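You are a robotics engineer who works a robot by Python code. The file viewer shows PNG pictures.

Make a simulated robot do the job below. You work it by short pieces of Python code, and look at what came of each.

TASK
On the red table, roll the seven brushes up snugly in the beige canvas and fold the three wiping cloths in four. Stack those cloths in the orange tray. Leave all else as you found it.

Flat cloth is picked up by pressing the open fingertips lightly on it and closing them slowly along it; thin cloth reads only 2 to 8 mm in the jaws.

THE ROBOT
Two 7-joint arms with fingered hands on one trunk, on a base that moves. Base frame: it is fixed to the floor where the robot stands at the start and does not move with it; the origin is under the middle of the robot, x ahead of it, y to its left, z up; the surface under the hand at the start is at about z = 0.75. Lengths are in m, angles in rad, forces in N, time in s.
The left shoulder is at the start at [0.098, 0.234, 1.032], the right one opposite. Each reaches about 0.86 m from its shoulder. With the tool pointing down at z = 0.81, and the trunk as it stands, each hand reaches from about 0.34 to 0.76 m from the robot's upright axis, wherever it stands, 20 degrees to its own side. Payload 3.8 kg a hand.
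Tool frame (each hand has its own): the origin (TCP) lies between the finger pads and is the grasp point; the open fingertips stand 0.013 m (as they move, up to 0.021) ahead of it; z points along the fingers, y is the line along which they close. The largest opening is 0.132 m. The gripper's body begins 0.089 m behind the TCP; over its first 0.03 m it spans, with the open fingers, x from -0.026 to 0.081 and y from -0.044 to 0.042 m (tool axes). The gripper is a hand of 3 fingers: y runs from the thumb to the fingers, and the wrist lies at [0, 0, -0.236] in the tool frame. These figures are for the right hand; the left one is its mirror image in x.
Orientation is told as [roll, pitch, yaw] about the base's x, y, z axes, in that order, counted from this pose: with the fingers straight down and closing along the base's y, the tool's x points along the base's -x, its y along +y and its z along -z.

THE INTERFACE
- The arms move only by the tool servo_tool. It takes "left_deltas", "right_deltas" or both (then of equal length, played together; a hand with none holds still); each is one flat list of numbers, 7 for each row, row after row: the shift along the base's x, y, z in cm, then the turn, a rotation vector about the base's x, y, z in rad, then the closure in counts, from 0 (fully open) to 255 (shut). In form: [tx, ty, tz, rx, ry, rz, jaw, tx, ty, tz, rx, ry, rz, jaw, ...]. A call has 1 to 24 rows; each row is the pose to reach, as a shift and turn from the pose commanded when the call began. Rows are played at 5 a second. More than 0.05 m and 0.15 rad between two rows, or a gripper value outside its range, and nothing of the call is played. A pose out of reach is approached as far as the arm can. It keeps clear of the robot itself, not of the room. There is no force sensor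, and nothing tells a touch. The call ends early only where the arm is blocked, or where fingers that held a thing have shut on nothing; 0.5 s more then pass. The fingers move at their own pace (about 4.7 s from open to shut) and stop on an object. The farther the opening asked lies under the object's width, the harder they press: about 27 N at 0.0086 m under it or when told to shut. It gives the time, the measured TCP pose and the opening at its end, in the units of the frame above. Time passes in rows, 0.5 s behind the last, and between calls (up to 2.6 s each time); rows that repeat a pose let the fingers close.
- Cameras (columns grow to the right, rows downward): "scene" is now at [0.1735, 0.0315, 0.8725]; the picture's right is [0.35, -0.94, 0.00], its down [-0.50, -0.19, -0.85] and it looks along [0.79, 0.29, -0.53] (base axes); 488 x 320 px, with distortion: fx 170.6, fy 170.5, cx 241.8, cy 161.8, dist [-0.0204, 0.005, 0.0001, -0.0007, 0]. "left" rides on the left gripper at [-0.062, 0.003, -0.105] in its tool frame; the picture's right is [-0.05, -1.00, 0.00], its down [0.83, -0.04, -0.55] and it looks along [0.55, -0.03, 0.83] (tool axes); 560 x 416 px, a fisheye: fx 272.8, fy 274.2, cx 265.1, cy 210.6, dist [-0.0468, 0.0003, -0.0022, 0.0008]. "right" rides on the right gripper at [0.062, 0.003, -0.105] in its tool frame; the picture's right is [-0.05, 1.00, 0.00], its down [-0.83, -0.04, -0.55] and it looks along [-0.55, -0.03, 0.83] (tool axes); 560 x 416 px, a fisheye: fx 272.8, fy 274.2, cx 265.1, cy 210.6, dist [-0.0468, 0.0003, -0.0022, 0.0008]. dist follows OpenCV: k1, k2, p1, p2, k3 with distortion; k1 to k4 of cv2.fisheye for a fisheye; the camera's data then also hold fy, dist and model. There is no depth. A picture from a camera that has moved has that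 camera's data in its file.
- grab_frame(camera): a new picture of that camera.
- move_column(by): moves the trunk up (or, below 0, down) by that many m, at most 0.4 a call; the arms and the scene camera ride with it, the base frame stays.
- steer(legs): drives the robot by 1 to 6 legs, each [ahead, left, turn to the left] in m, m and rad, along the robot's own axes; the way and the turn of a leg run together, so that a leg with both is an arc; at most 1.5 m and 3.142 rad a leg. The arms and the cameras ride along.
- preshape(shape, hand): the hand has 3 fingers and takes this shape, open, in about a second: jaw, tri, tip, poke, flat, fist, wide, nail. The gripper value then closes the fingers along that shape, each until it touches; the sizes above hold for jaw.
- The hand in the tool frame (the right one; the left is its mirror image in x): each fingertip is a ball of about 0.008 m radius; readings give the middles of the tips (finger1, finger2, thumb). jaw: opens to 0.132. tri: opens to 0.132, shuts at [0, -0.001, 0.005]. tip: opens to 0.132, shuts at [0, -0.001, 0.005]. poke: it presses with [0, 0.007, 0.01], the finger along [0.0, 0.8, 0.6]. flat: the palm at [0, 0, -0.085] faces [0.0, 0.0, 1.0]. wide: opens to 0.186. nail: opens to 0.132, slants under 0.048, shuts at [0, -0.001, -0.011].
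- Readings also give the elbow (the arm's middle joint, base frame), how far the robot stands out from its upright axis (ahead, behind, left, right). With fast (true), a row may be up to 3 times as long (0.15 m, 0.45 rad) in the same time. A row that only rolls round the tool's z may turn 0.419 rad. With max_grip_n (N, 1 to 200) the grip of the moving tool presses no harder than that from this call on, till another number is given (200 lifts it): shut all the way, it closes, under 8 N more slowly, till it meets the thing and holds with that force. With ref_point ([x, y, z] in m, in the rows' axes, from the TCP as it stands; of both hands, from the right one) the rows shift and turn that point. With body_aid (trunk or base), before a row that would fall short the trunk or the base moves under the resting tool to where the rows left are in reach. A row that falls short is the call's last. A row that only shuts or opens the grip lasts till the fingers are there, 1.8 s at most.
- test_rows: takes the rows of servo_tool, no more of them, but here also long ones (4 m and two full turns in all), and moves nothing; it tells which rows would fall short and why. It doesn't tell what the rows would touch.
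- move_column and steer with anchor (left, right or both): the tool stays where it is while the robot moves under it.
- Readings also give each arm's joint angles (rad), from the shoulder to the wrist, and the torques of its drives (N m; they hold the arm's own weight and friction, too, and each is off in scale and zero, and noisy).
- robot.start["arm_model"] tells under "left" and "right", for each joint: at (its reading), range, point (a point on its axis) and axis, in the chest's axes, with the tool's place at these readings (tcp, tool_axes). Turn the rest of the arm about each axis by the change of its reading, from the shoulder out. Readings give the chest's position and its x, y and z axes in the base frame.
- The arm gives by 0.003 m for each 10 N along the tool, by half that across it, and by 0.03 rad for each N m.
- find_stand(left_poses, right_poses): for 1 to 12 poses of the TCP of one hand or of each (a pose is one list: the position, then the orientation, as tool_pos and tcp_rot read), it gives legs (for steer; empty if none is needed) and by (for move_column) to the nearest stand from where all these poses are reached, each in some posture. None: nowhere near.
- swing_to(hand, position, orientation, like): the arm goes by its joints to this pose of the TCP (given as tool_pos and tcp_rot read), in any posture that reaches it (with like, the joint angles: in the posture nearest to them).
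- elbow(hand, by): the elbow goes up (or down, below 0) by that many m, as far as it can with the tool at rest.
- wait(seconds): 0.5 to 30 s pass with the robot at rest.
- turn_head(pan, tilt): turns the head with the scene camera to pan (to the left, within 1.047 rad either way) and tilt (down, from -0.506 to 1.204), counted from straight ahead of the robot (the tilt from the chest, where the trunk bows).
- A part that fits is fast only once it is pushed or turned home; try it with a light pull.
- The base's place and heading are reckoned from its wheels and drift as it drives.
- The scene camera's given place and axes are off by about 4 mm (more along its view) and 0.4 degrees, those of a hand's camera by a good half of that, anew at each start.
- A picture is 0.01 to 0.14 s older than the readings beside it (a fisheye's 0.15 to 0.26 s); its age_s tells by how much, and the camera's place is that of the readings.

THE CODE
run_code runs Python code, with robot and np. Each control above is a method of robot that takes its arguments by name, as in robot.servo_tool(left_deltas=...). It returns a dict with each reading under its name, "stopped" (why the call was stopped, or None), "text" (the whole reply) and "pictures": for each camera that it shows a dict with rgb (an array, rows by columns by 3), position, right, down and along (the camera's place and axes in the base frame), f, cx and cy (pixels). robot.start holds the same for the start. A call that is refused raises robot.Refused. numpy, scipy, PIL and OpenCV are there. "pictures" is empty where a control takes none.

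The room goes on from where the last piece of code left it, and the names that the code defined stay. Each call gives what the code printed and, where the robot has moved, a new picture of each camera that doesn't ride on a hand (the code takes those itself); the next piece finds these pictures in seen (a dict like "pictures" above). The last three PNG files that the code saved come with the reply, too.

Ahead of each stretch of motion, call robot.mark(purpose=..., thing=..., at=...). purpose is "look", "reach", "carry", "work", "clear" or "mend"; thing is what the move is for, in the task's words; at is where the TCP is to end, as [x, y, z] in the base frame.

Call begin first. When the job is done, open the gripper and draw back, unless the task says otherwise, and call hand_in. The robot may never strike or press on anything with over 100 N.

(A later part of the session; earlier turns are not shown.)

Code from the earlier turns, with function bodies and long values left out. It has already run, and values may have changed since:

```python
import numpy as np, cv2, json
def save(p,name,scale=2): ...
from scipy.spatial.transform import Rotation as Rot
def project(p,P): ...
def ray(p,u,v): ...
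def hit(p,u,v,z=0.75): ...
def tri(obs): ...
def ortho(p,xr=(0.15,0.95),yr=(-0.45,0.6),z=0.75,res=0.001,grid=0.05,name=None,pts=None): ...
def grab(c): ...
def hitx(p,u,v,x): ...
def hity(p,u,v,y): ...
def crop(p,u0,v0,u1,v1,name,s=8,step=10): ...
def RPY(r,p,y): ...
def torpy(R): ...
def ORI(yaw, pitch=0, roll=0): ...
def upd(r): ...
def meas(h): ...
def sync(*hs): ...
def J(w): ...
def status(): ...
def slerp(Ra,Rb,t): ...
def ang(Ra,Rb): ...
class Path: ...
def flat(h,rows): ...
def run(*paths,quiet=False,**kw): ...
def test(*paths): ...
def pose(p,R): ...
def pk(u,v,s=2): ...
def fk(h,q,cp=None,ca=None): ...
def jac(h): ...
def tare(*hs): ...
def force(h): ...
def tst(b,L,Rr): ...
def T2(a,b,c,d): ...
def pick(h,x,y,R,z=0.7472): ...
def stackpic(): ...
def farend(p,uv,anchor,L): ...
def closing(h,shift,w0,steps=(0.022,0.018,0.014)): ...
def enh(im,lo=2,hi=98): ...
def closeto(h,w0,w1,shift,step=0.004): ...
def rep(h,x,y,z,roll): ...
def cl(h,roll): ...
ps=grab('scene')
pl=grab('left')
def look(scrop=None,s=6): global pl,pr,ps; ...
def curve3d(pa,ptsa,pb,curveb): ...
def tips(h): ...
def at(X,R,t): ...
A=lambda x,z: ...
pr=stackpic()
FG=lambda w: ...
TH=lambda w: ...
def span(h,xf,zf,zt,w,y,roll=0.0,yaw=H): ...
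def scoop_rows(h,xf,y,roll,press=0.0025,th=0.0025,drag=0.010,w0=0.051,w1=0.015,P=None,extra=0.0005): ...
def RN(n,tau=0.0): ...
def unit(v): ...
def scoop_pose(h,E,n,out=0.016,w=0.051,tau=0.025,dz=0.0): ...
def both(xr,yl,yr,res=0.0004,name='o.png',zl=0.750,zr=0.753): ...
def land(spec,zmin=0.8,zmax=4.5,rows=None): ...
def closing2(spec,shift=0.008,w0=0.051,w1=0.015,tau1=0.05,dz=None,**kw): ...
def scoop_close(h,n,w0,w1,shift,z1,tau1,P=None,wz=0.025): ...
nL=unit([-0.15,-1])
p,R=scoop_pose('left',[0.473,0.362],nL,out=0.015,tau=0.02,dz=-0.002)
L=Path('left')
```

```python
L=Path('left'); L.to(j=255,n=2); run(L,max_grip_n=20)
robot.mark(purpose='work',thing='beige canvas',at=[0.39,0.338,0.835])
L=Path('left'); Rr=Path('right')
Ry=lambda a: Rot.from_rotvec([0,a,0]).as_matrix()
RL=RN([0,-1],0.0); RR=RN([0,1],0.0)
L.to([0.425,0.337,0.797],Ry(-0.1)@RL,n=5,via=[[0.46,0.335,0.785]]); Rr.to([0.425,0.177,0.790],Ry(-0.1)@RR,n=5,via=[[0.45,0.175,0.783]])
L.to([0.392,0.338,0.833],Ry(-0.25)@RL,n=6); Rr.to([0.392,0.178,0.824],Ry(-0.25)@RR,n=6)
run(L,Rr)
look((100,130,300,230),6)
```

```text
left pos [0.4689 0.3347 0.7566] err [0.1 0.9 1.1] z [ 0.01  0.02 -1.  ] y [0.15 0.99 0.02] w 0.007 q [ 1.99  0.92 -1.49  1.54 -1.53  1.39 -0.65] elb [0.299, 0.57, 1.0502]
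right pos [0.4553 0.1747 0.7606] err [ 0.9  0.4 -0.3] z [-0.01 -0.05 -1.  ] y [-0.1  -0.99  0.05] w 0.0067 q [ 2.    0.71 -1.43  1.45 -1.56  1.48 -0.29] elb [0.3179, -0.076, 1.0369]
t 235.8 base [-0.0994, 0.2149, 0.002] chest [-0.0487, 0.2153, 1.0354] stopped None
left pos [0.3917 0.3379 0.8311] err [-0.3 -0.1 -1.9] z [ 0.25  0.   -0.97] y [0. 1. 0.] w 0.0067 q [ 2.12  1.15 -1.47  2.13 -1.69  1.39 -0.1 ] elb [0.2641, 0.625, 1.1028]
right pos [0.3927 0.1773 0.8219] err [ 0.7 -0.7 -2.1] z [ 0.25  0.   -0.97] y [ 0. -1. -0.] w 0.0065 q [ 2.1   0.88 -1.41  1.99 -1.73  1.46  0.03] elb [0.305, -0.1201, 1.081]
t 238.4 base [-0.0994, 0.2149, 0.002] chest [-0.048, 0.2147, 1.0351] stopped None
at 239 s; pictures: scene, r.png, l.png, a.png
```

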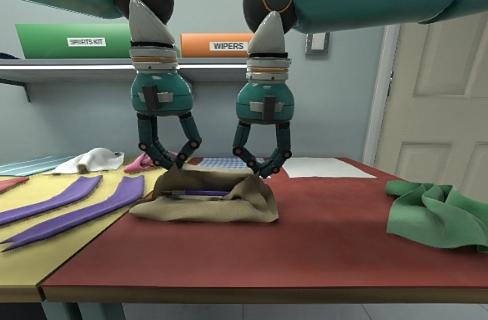

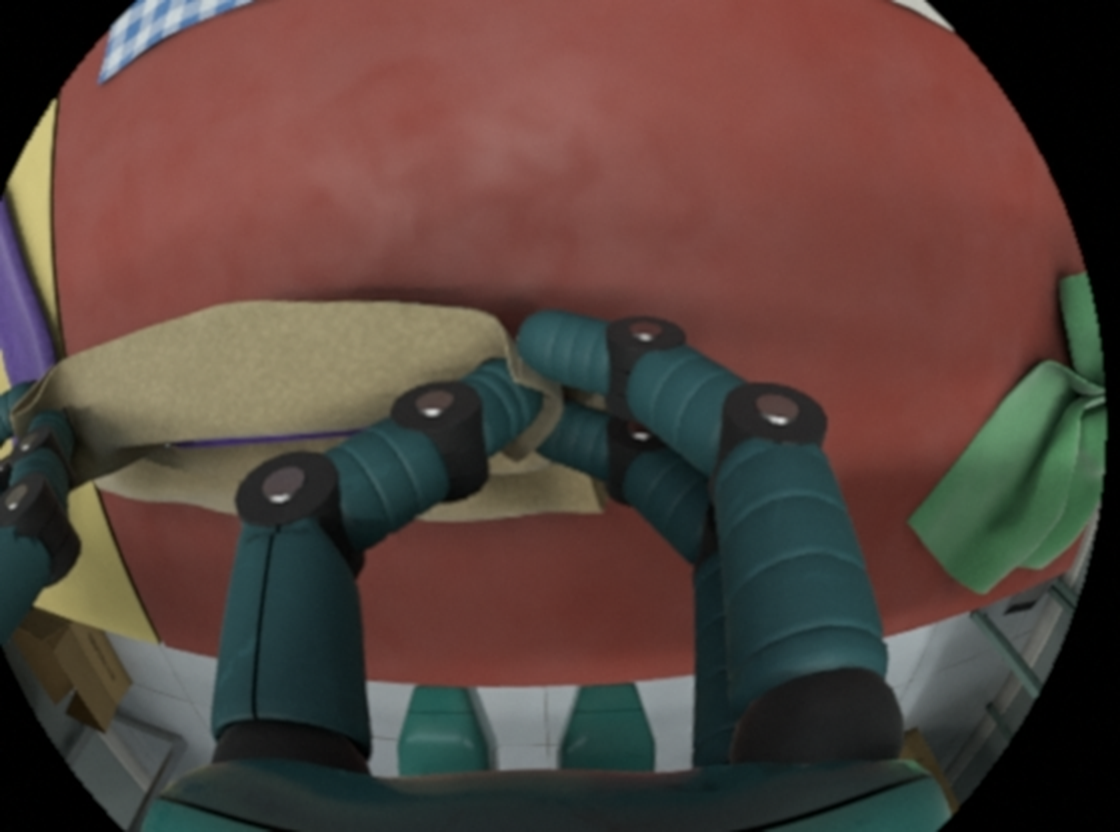

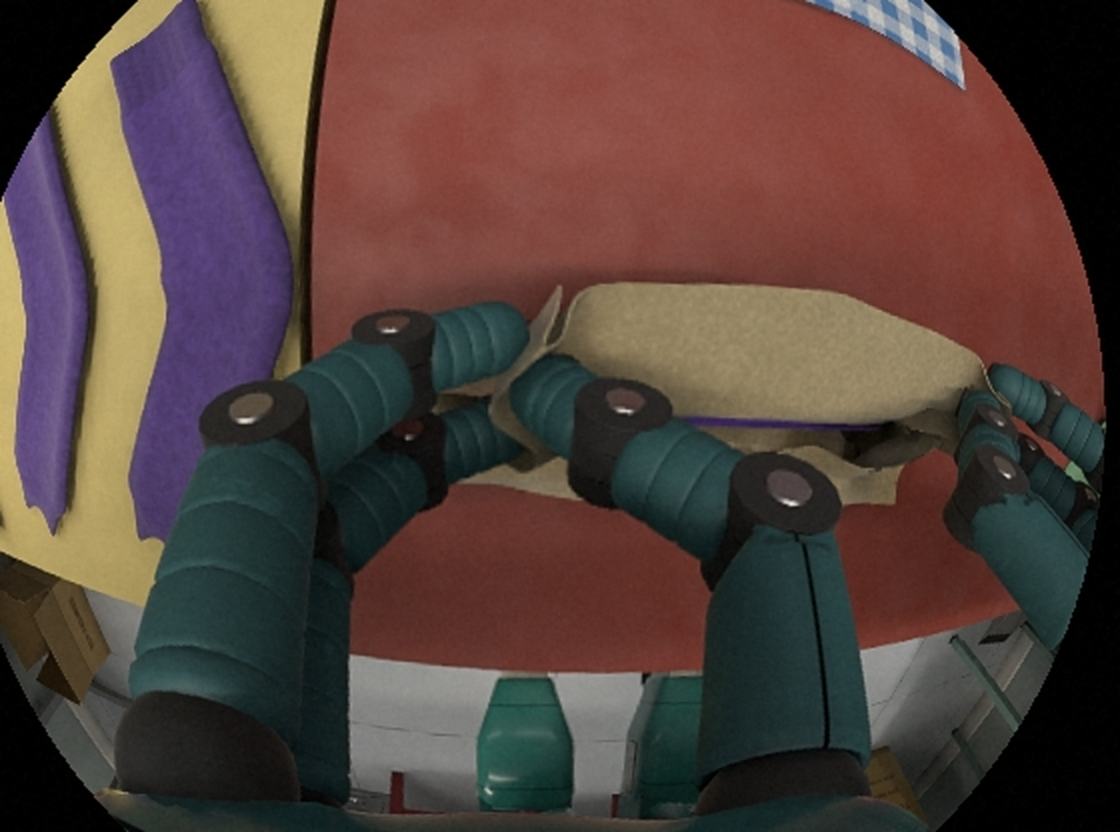

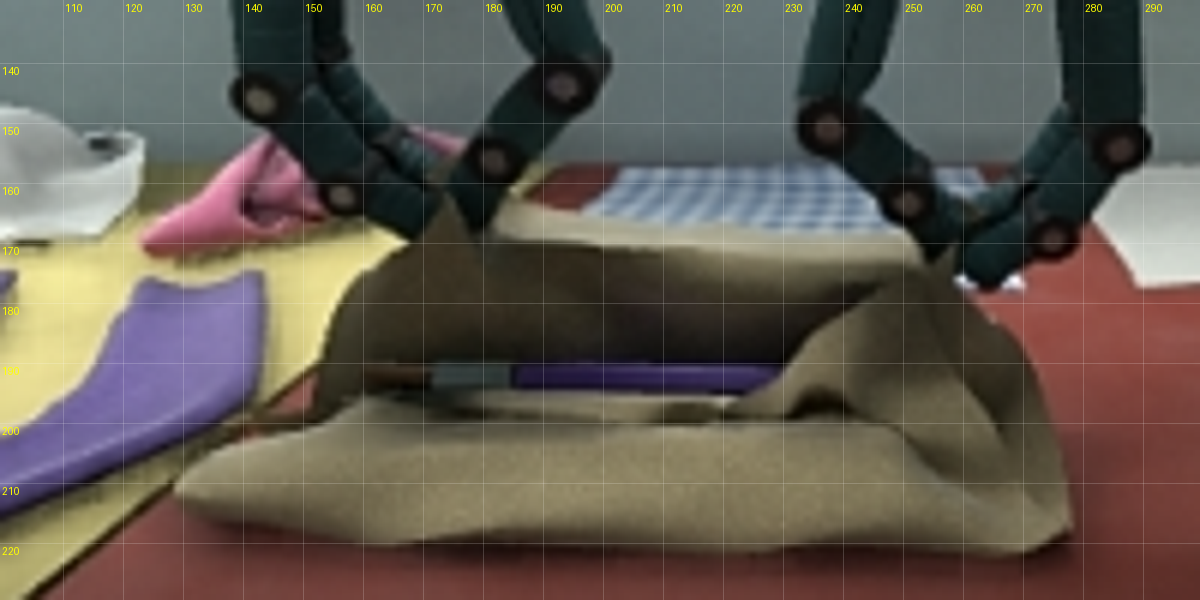

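```python
curve3d(ps,[(200,190.5),(215,190.5),(200,194.5)],pl,[(340,211.5),(420,213)])
curve3d(ps,[(200,190.5),(215,190.5),(200,194.5)],pr,[(88,223),(178,216.5)])
crop(pl,240,170,470,270,'l.png',5); crop(pr,30,180,320,280,'r.png',4); crop(ps,125,160,285,228,'a.png',8)
```

```text
(200, 190.5) [0.3703 0.289  0.7858] 0.0011
(215, 190.5) [0.371  0.2632 0.7852] 0.0001
(200, 194.5) [0.3679 0.2878 0.7795] 0.0021
(200, 190.5) [0.3705 0.2902 0.7854] 0.0
(215, 190.5) [0.3712 0.2634 0.7851] 0.0001
(200, 194.5) [0.3681 0.29   0.7787] 0.0
at 239 s; pictures: l.png, r.png, a.png
```

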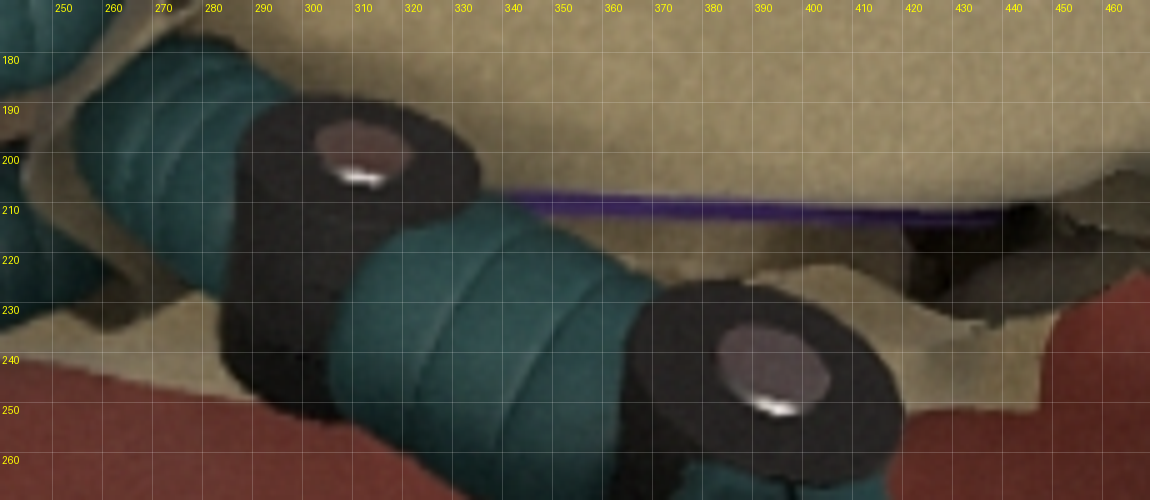

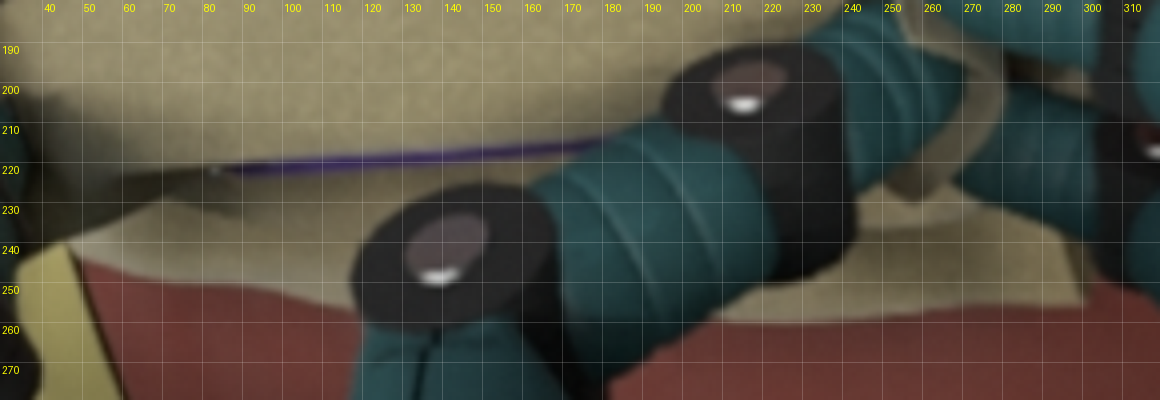

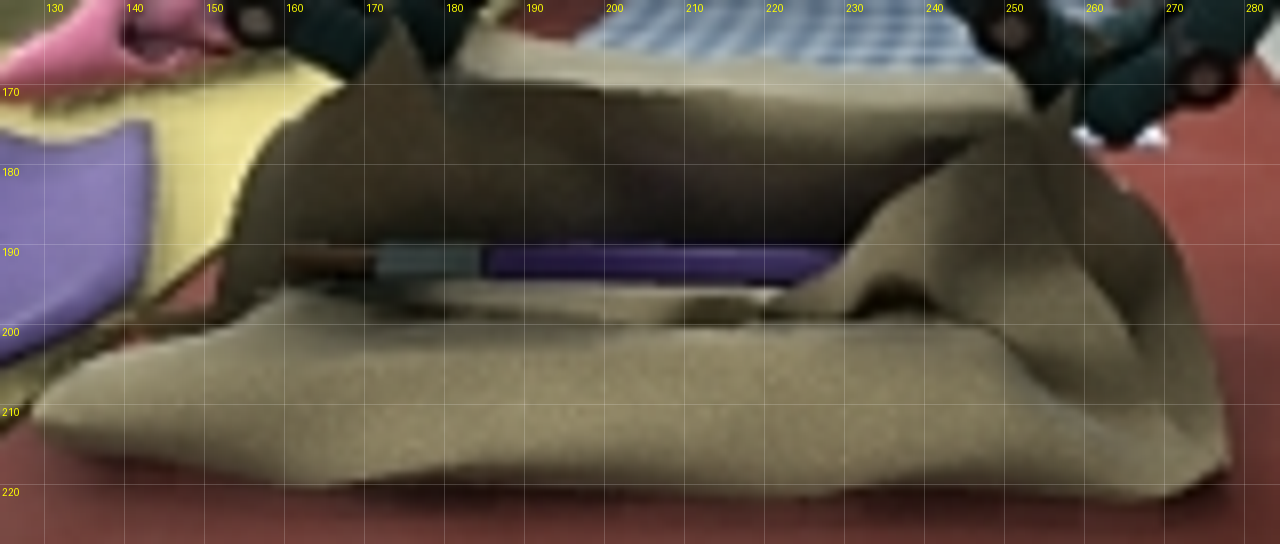

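```python
robot.mark(purpose='mend',thing='beige canvas',at=[0.462,0.338,0.768])
L=Path('left'); Rr=Path('right')
L.to([0.425,0.338,0.800],Ry(-0.1)@RL,n=7); Rr.to([0.425,0.177,0.793],Ry(-0.1)@RR,n=7)
L.to([0.464,0.340,0.768],RL,n=6); Rr.to([0.456,0.174,0.770],RR,n=6)
run(L,Rr)
look((110,160,300,230),7)
```

```text
left pos [0.4643 0.3395 0.7661] err [ 0.3 -0.5 -1.9] z [ 0.  0. -1.] y [0. 1. 0.] w 0.0067 q [ 2.    0.95 -1.48  1.58 -1.51  1.38 -0.51] elb [0.295, 0.5799, 1.055]
right pos [0.4572 0.1739 0.7668] err [ 1.2 -0.1 -3.2] z [ 0. -0. -1.] y [-0. -1.  0.] w 0.0065 q [ 2.    0.74 -1.41  1.48 -1.55  1.45 -0.39] elb [0.3161, -0.088, 1.0389]
t 242.0 base [-0.0994, 0.2149, 0.002] chest [-0.0479, 0.2148, 1.0351] stopped None
at 242 s; pictures: scene, r.png, l.png, a.png
```

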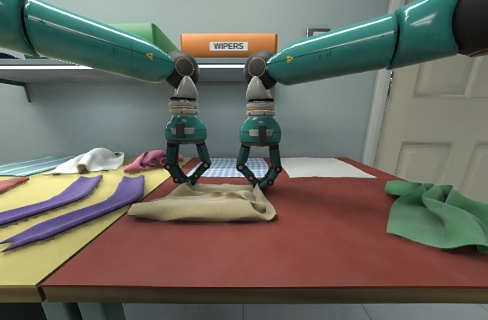

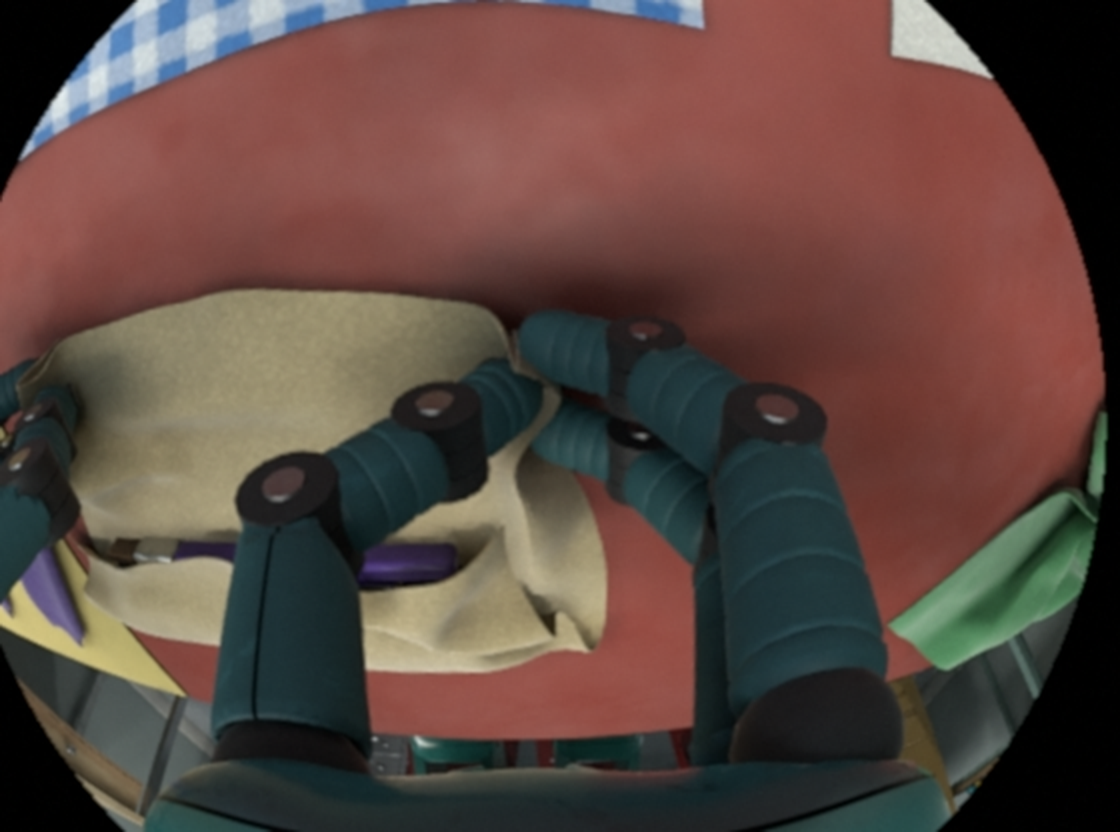

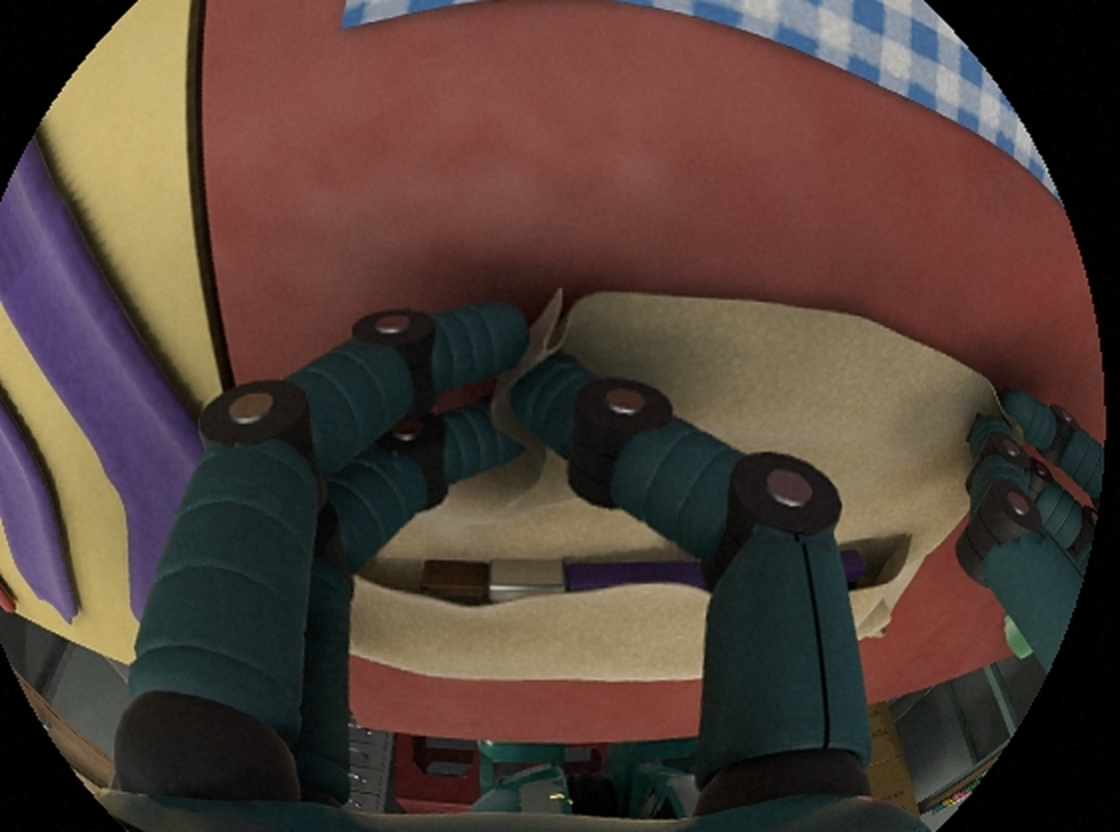

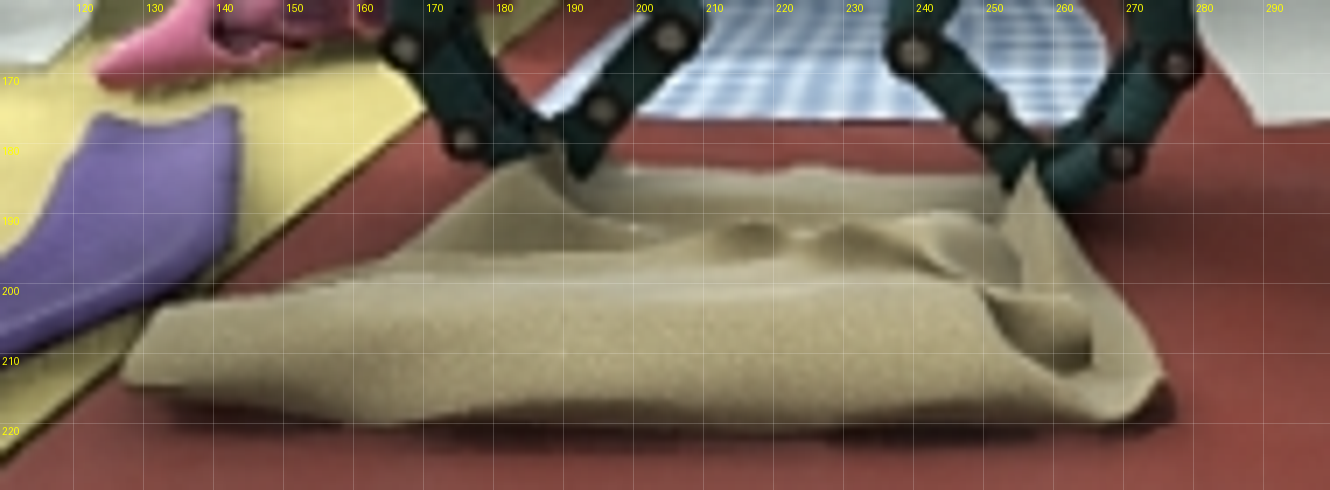

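```python
ortho(pr,xr=(0.30,0.50),yr=(0.12,0.44),z=0.758,res=0.0003,grid=0.02,name='o1.png')
ortho(pl,xr=(0.30,0.50),yr=(0.12,0.44),z=0.755,res=0.0003,grid=0.02,name='o2.png')
for uv in [(215,220),(215,216.5),(165,220),(215,201),(215,198),(215,192),(185,196)]:
    print(uv,hit(ps,*uv,0.751).round(3),[hitx(ps,*uv,x)[2].round(3) for x in (0.33,0.35,0.37,0.39)])
```

```text
(215, 220) [0.331 0.259 0.751] [np.float64(0.752), np.float64(0.739), np.float64(0.726), np.float64(0.713)]
(215, 216.5) [0.341 0.26  0.751] [np.float64(0.758), np.float64(0.746), np.float64(0.733), np.float64(0.72)]
(165, 220) [0.331 0.34  0.751] [np.float64(0.752), np.float64(0.738), np.float64(0.725), np.float64(0.712)]
(215, 201) [0.397 0.269 0.751] [np.float64(0.786), np.float64(0.775), np.float64(0.765), np.float64(0.755)]
(215, 198) [0.41  0.271 0.751] [np.float64(0.791), np.float64(0.781), np.float64(0.771), np.float64(0.761)]
(215, 192) [0.44  0.275 0.751] [np.float64(0.801), np.float64(0.792), np.float64(0.783), np.float64(0.774)]
(185, 196) [0.419 0.336 0.751] [np.float64(0.794), np.float64(0.784), np.float64(0.775), np.float64(0.765)]
at 242 s; pictures: o1.png, o2.png
```

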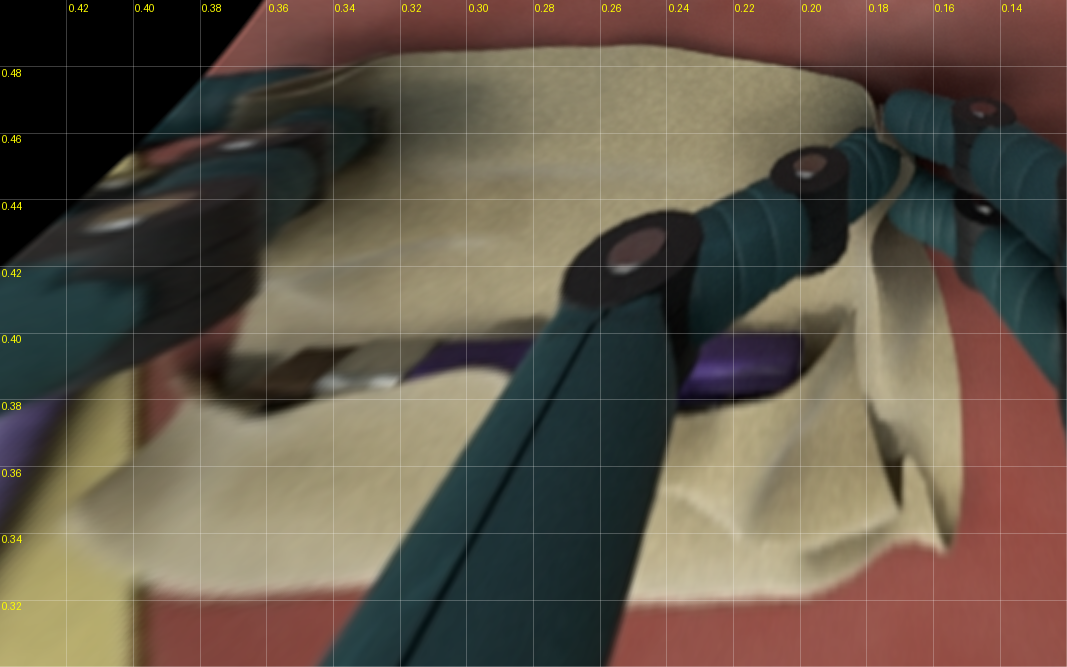

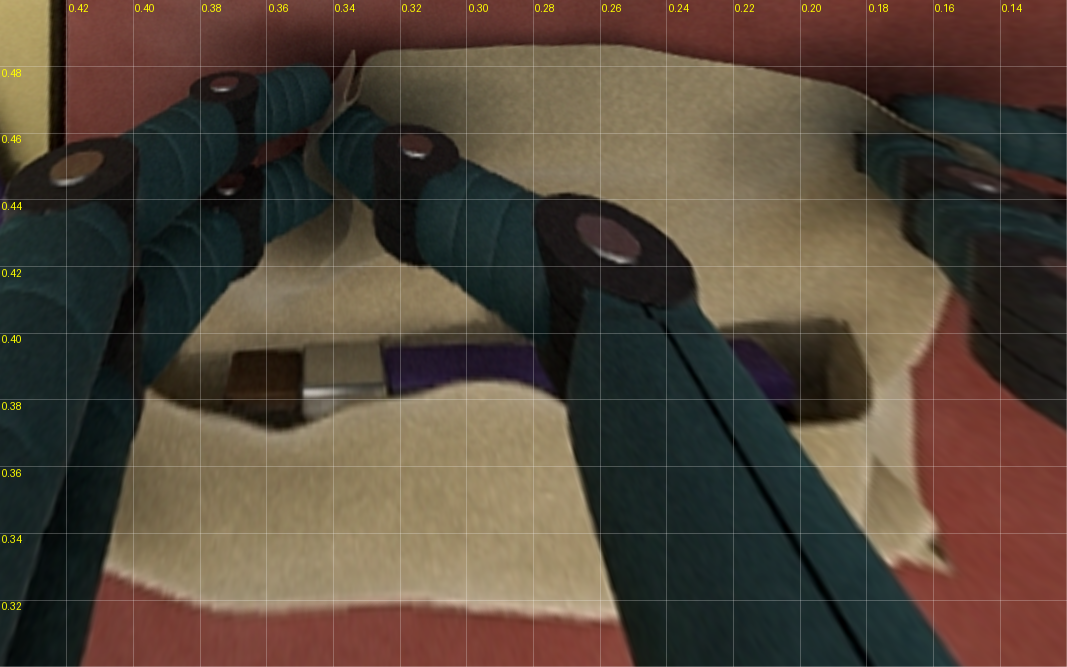

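```python
robot.mark(purpose='work',thing='beige canvas',at=[0.425,0.338,0.835])
L=Path('left'); Rr=Path('right')
L.to([0.443,0.338,0.803],Ry(-0.1)@RL,n=5); Rr.to([0.439,0.177,0.799],Ry(-0.1)@RR,n=5)
L.to([0.422,0.338,0.832],Ry(-0.3)@RL,n=6); Rr.to([0.418,0.177,0.825],Ry(-0.3)@RR,n=6)
run(L,Rr)
look((110,140,300,230),7)
```

```text
left pos [0.4228 0.3381 0.8301] err [ 0.8  0.1 -1.9] z [ 0.29 -0.   -0.96] y [ 0.  1. -0.] w 0.0067 q [ 2.12  1.13 -1.48  2.06 -1.74  1.36 -0.14] elb [0.2671, 0.621, 1.1]
right pos [0.4192 0.1766 0.8224] err [ 1.2 -0.4 -2.6] z [ 0.29  0.   -0.96] y [-0. -1. -0.] w 0.0065 q [ 2.11  0.87 -1.43  1.94 -1.78  1.44 -0.01] elb [0.3049, -0.1171, 1.0828]
t 244.6 base [-0.0994, 0.2149, 0.002] chest [-0.0477, 0.2147, 1.0351] stopped None
at 245 s; pictures: scene, r.png, l.png, a.png
```

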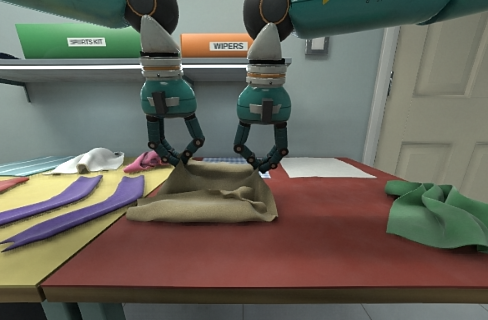

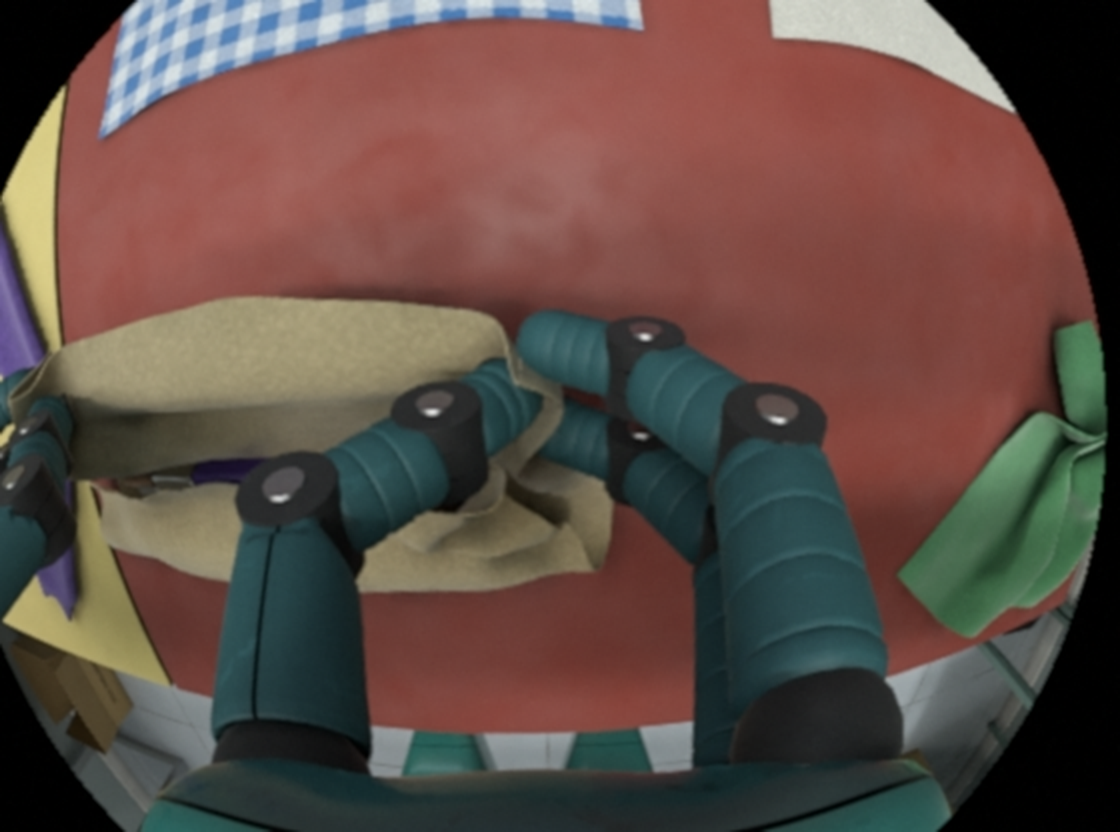

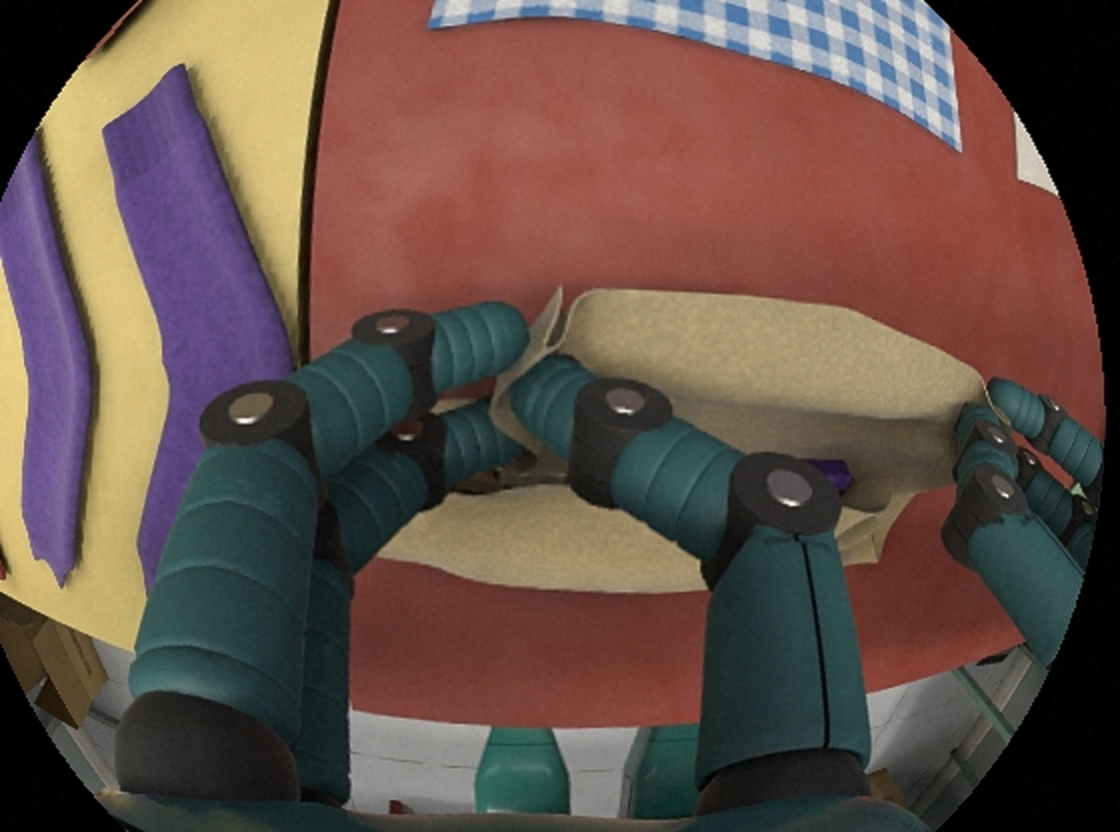

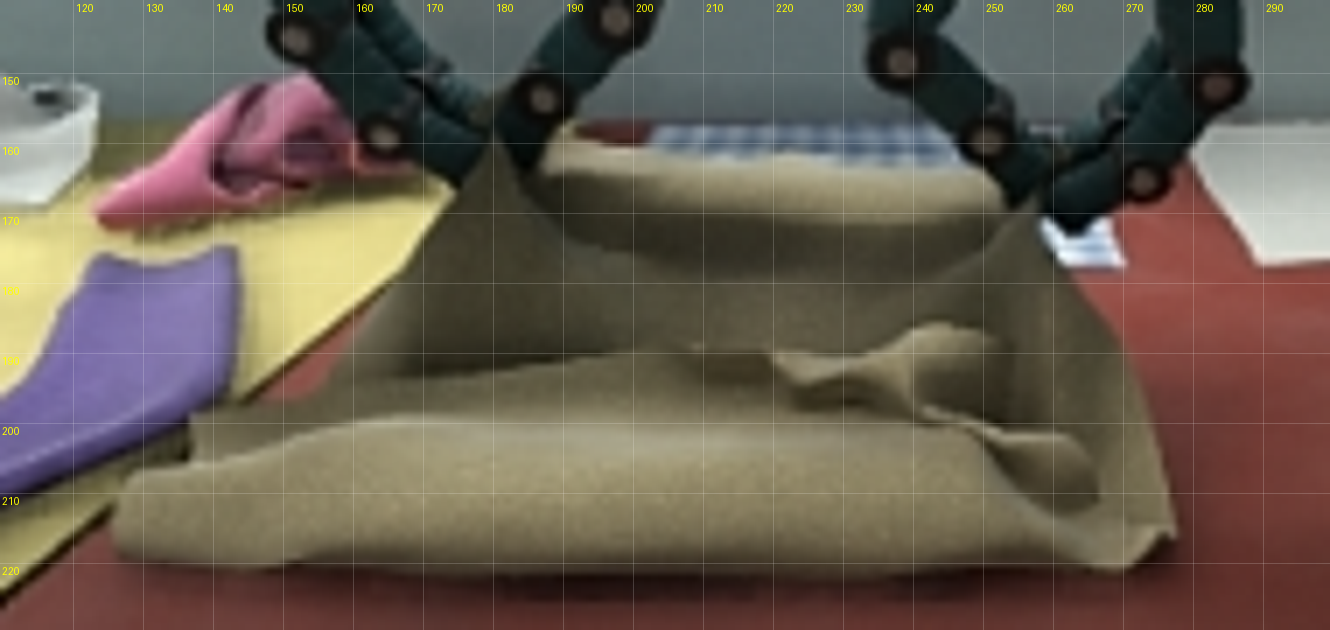

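```python
L=Path('left'); Rr=Path('right')
L.to([0.410,0.338,0.856],Ry(-0.35)@RL,n=6); Rr.to([0.406,0.177,0.849],Ry(-0.35)@RR,n=6)
run(L,Rr)
look((110,140,300,230),7)
```

```text
left pos [0.4107 0.3384 0.8542] err [ 0.7  0.4 -1.8] z [ 0.34  0.   -0.94] y [0. 1. 0.] w 0.0067 q [ 2.15  1.16 -1.45  2.14 -1.75  1.4  -0.09] elb [0.2609, 0.6262, 1.1121]
right pos [0.407  0.1772 0.8468] err [ 1.   0.2 -2.2] z [ 0.34  0.   -0.94] y [-0. -1. -0.] w 0.0065 q [ 2.15  0.9  -1.41  2.02 -1.78  1.47  0.05] elb [0.3022, -0.12, 1.096]
t 246.2 base [-0.0994, 0.2149, 0.002] chest [-0.0478, 0.2148, 1.0351] stopped None
at 246 s; pictures: scene, r.png, l.png, a.png
```

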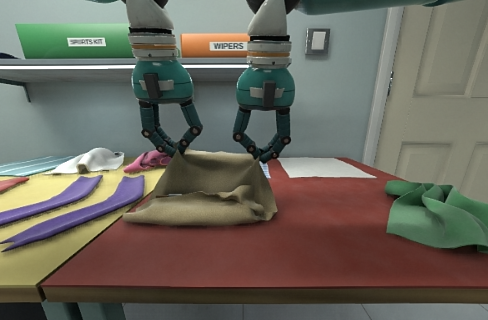

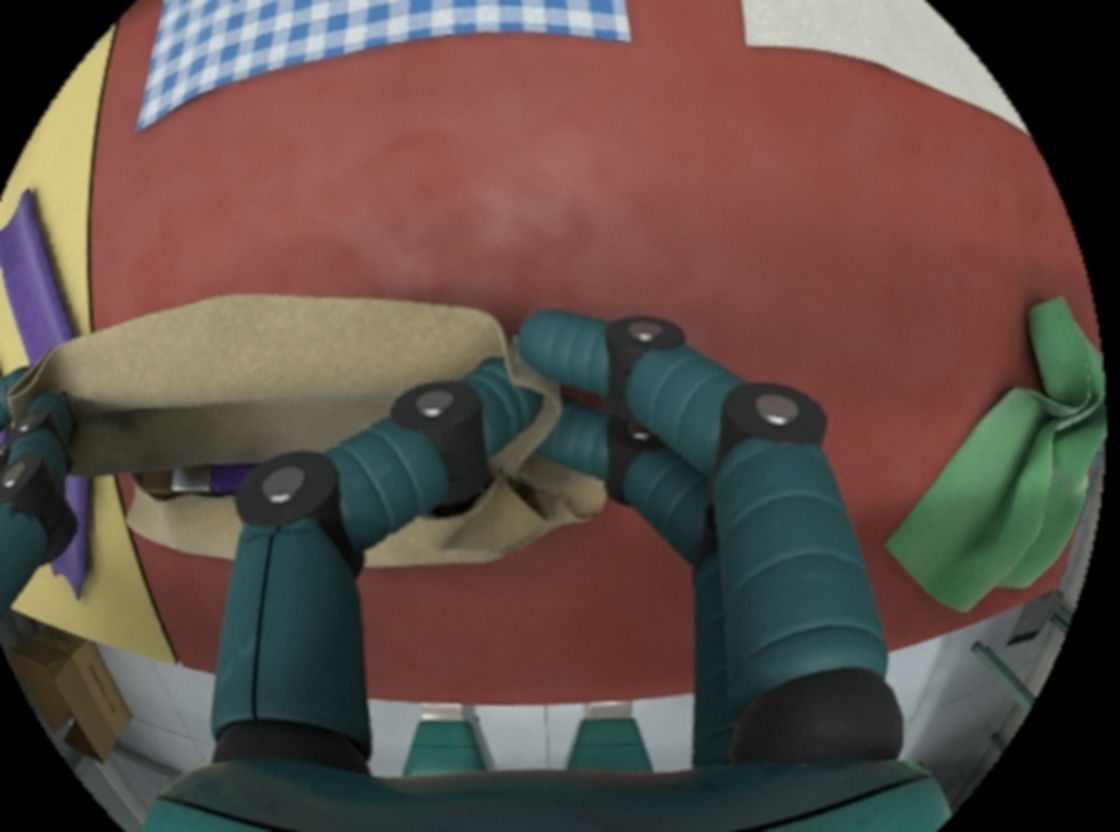

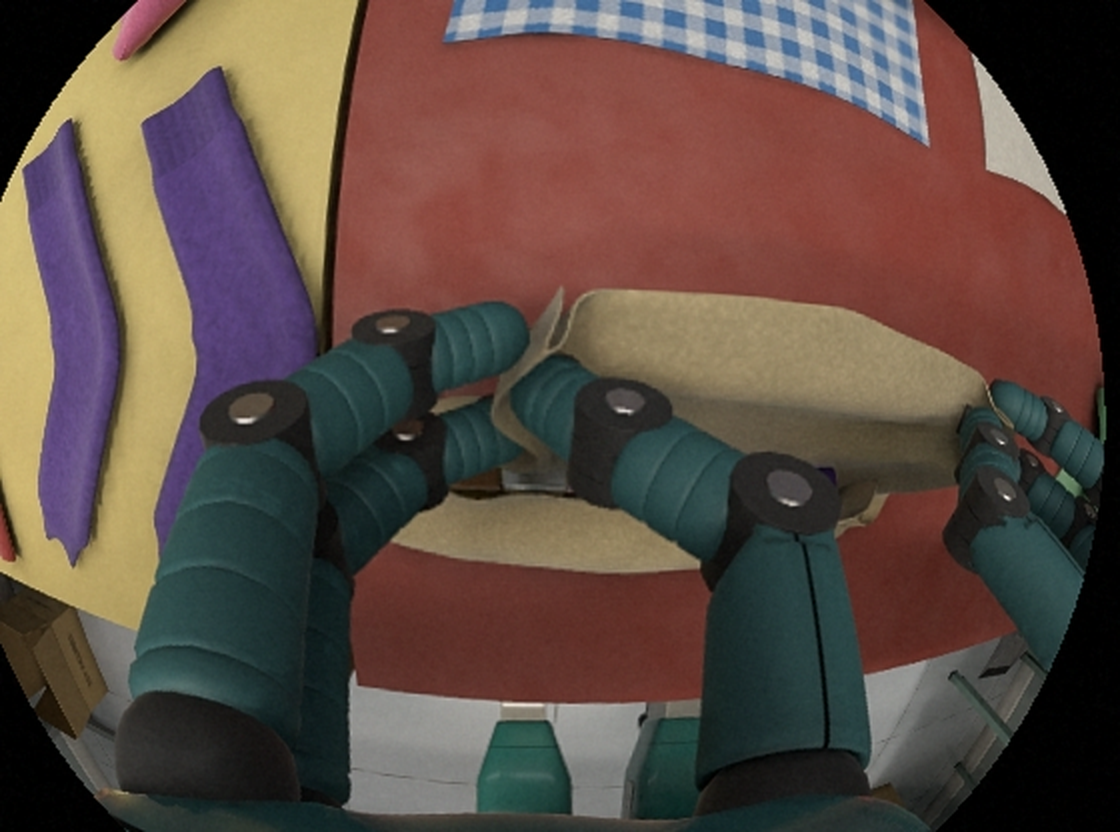

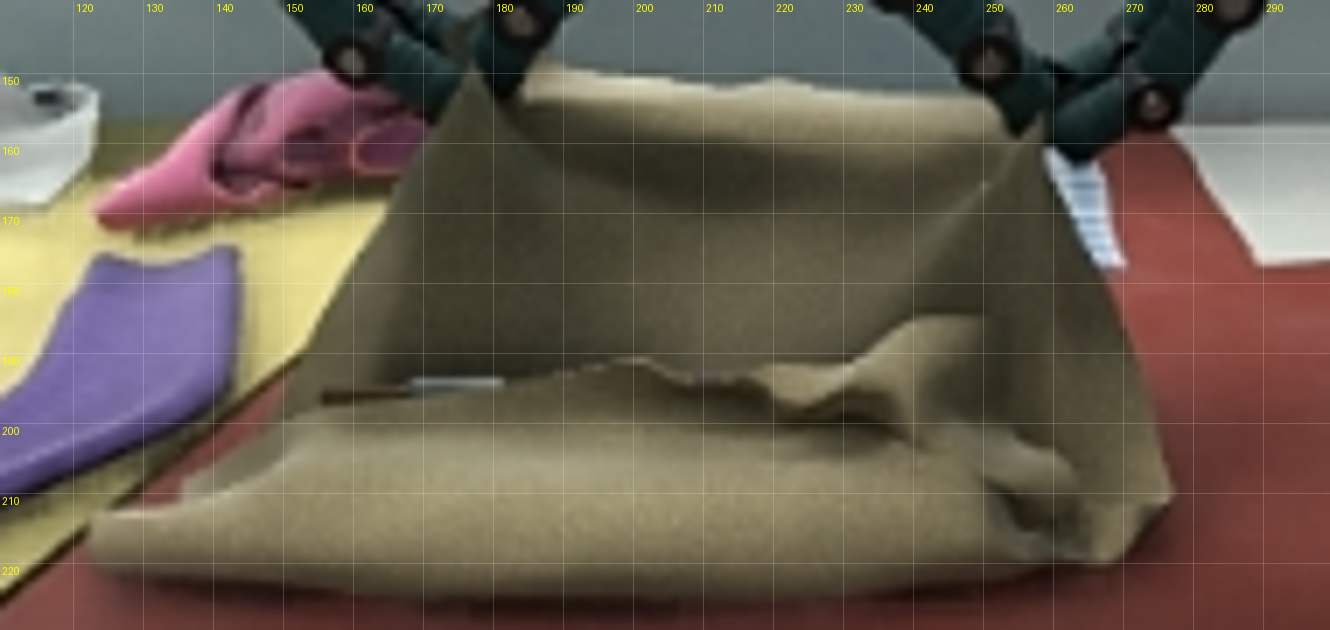

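```python
crop(pl,180,190,460,300,'l.png',4); crop(pr,40,200,320,300,'r.png',4)
print(tri([(ps,168,193.5),(pl,251,238),(pr,86,238)]))
print(tri([(ps,180.5,193.5),(pr,106,238)]))
print('flap edge'); curve3d(pl,[(260,248),(285,250)],ps,[(156,198),(170,196.5),(183,195),(192,192.5),(200,190.5)])
for uv in [(300,286),(260,283),(340,285)]: print([hit(pl,*uv,z).round(3) for z in (0.755,0.765,0.775)])
for uv in [(200,224.5),(200,204)]: print([hitx(ps,*uv,x).round(3) for x in (0.31,0.32,0.33,0.34)])
```

```text
(array([0.36500458, 0.34495791, 0.78007781]), [0.0020466147458487105, 0.0011508152693610401, 0.0028291765515549437])
(array([0.36533313, 0.32108738, 0.77962673]), [0.0035226776791020906, 0.0035226776791021487])
flap edge
(260, 248) [0.3564 0.3386 0.7803] 0.0
(285, 250) [0.3564 0.3198 0.7827] 0.0
[array([0.31 , 0.3  , 0.755]), array([0.315, 0.302, 0.765]), array([0.321, 0.304, 0.775])]
[array([0.312, 0.337, 0.755]), array([0.318, 0.337, 0.765]), array([0.323, 0.337, 0.775])]
[array([0.31 , 0.261, 0.755]), array([0.316, 0.265, 0.765]), array([0.322, 0.269, 0.775])]
[array([0.31 , 0.278, 0.757]), array([0.32, 0.28, 0.75]), array([0.33 , 0.283, 0.743]), array([0.34 , 0.286, 0.736])]
[array([0.31 , 0.276, 0.791]), array([0.32 , 0.278, 0.786]), array([0.33 , 0.281, 0.78 ]), array([0.34 , 0.284, 0.775])]
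at 246 s; pictures: l.png, r.png
```

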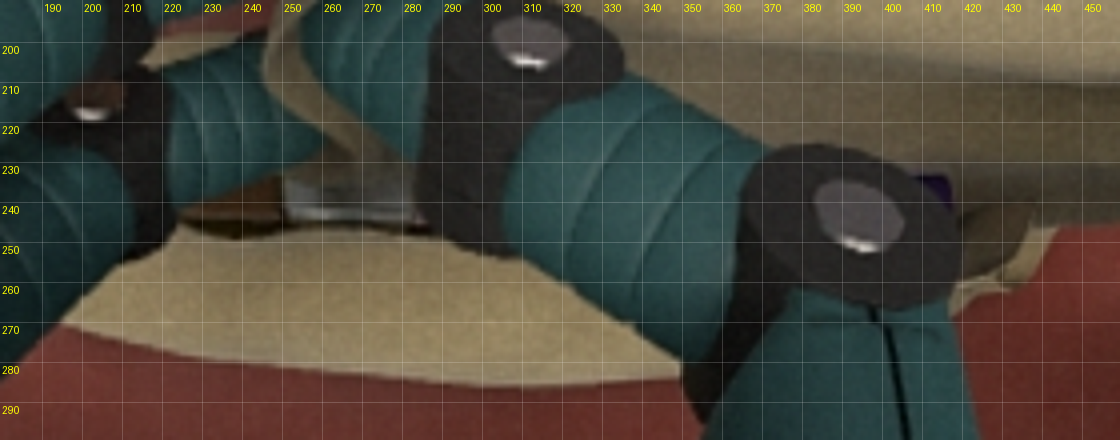

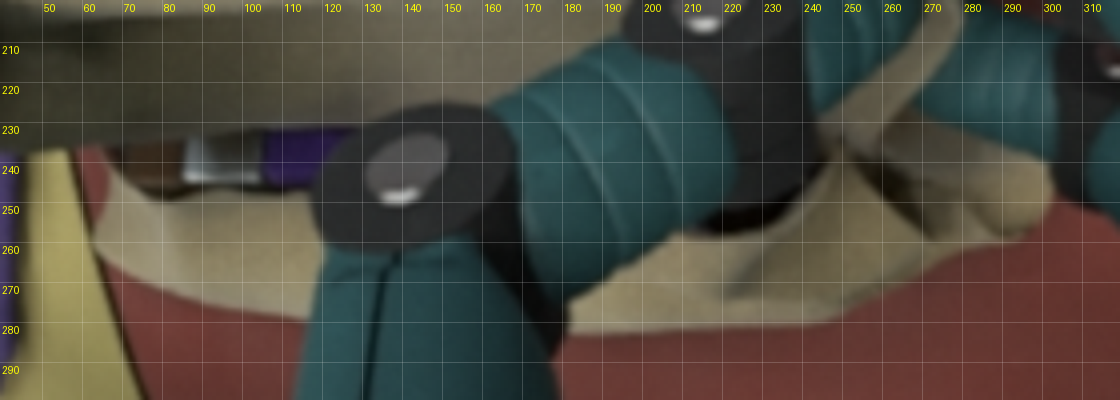

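```python
robot.mark(purpose='work',thing='beige canvas',at=[0.47,0.34,0.764])
L=Path('left'); Rr=Path('right')
L.to([0.430,0.338,0.825],Ry(-0.25)@RL,n=6); Rr.to([0.426,0.177,0.819],Ry(-0.25)@RR,n=6)
L.to([0.452,0.339,0.795],Ry(-0.1)@RL,n=6); Rr.to([0.446,0.175,0.792],Ry(-0.1)@RR,n=6)
L.to([0.468,0.341,0.766],RL,n=5); Rr.to([0.460,0.173,0.769],RR,n=5)
run(L,Rr)
look((110,160,300,230),7)
ortho(pl,xr=(0.29,0.50),yr=(0.12,0.44),z=0.755,res=0.0003,grid=0.02,name='l.png')
ortho(pr,xr=(0.29,0.50),yr=(0.12,0.44),z=0.758,res=0.0003,grid=0.02,name='r.png')
```

```text
left pos [0.4686 0.3413 0.7641] err [ 0.6  0.3 -1.9] z [ 0. -0. -1.] y [ 0.  1. -0.] w 0.0067 q [ 2.    0.95 -1.49  1.56 -1.5   1.38 -0.53] elb [0.2951, 0.579, 1.0552]
right pos [0.461  0.1732 0.7664] err [ 1.   0.2 -2.6] z [ 0.  0. -1.] y [-0. -1. -0.] w 0.0065 q [ 2.01  0.75 -1.43  1.47 -1.54  1.43 -0.41] elb [0.3159, -0.087, 1.041]
t 250.0 base [-0.0994, 0.2149, 0.002] chest [-0.0478, 0.2148, 1.035] stopped None
at 250 s; pictures: scene, a.png, l.png, r.png
```

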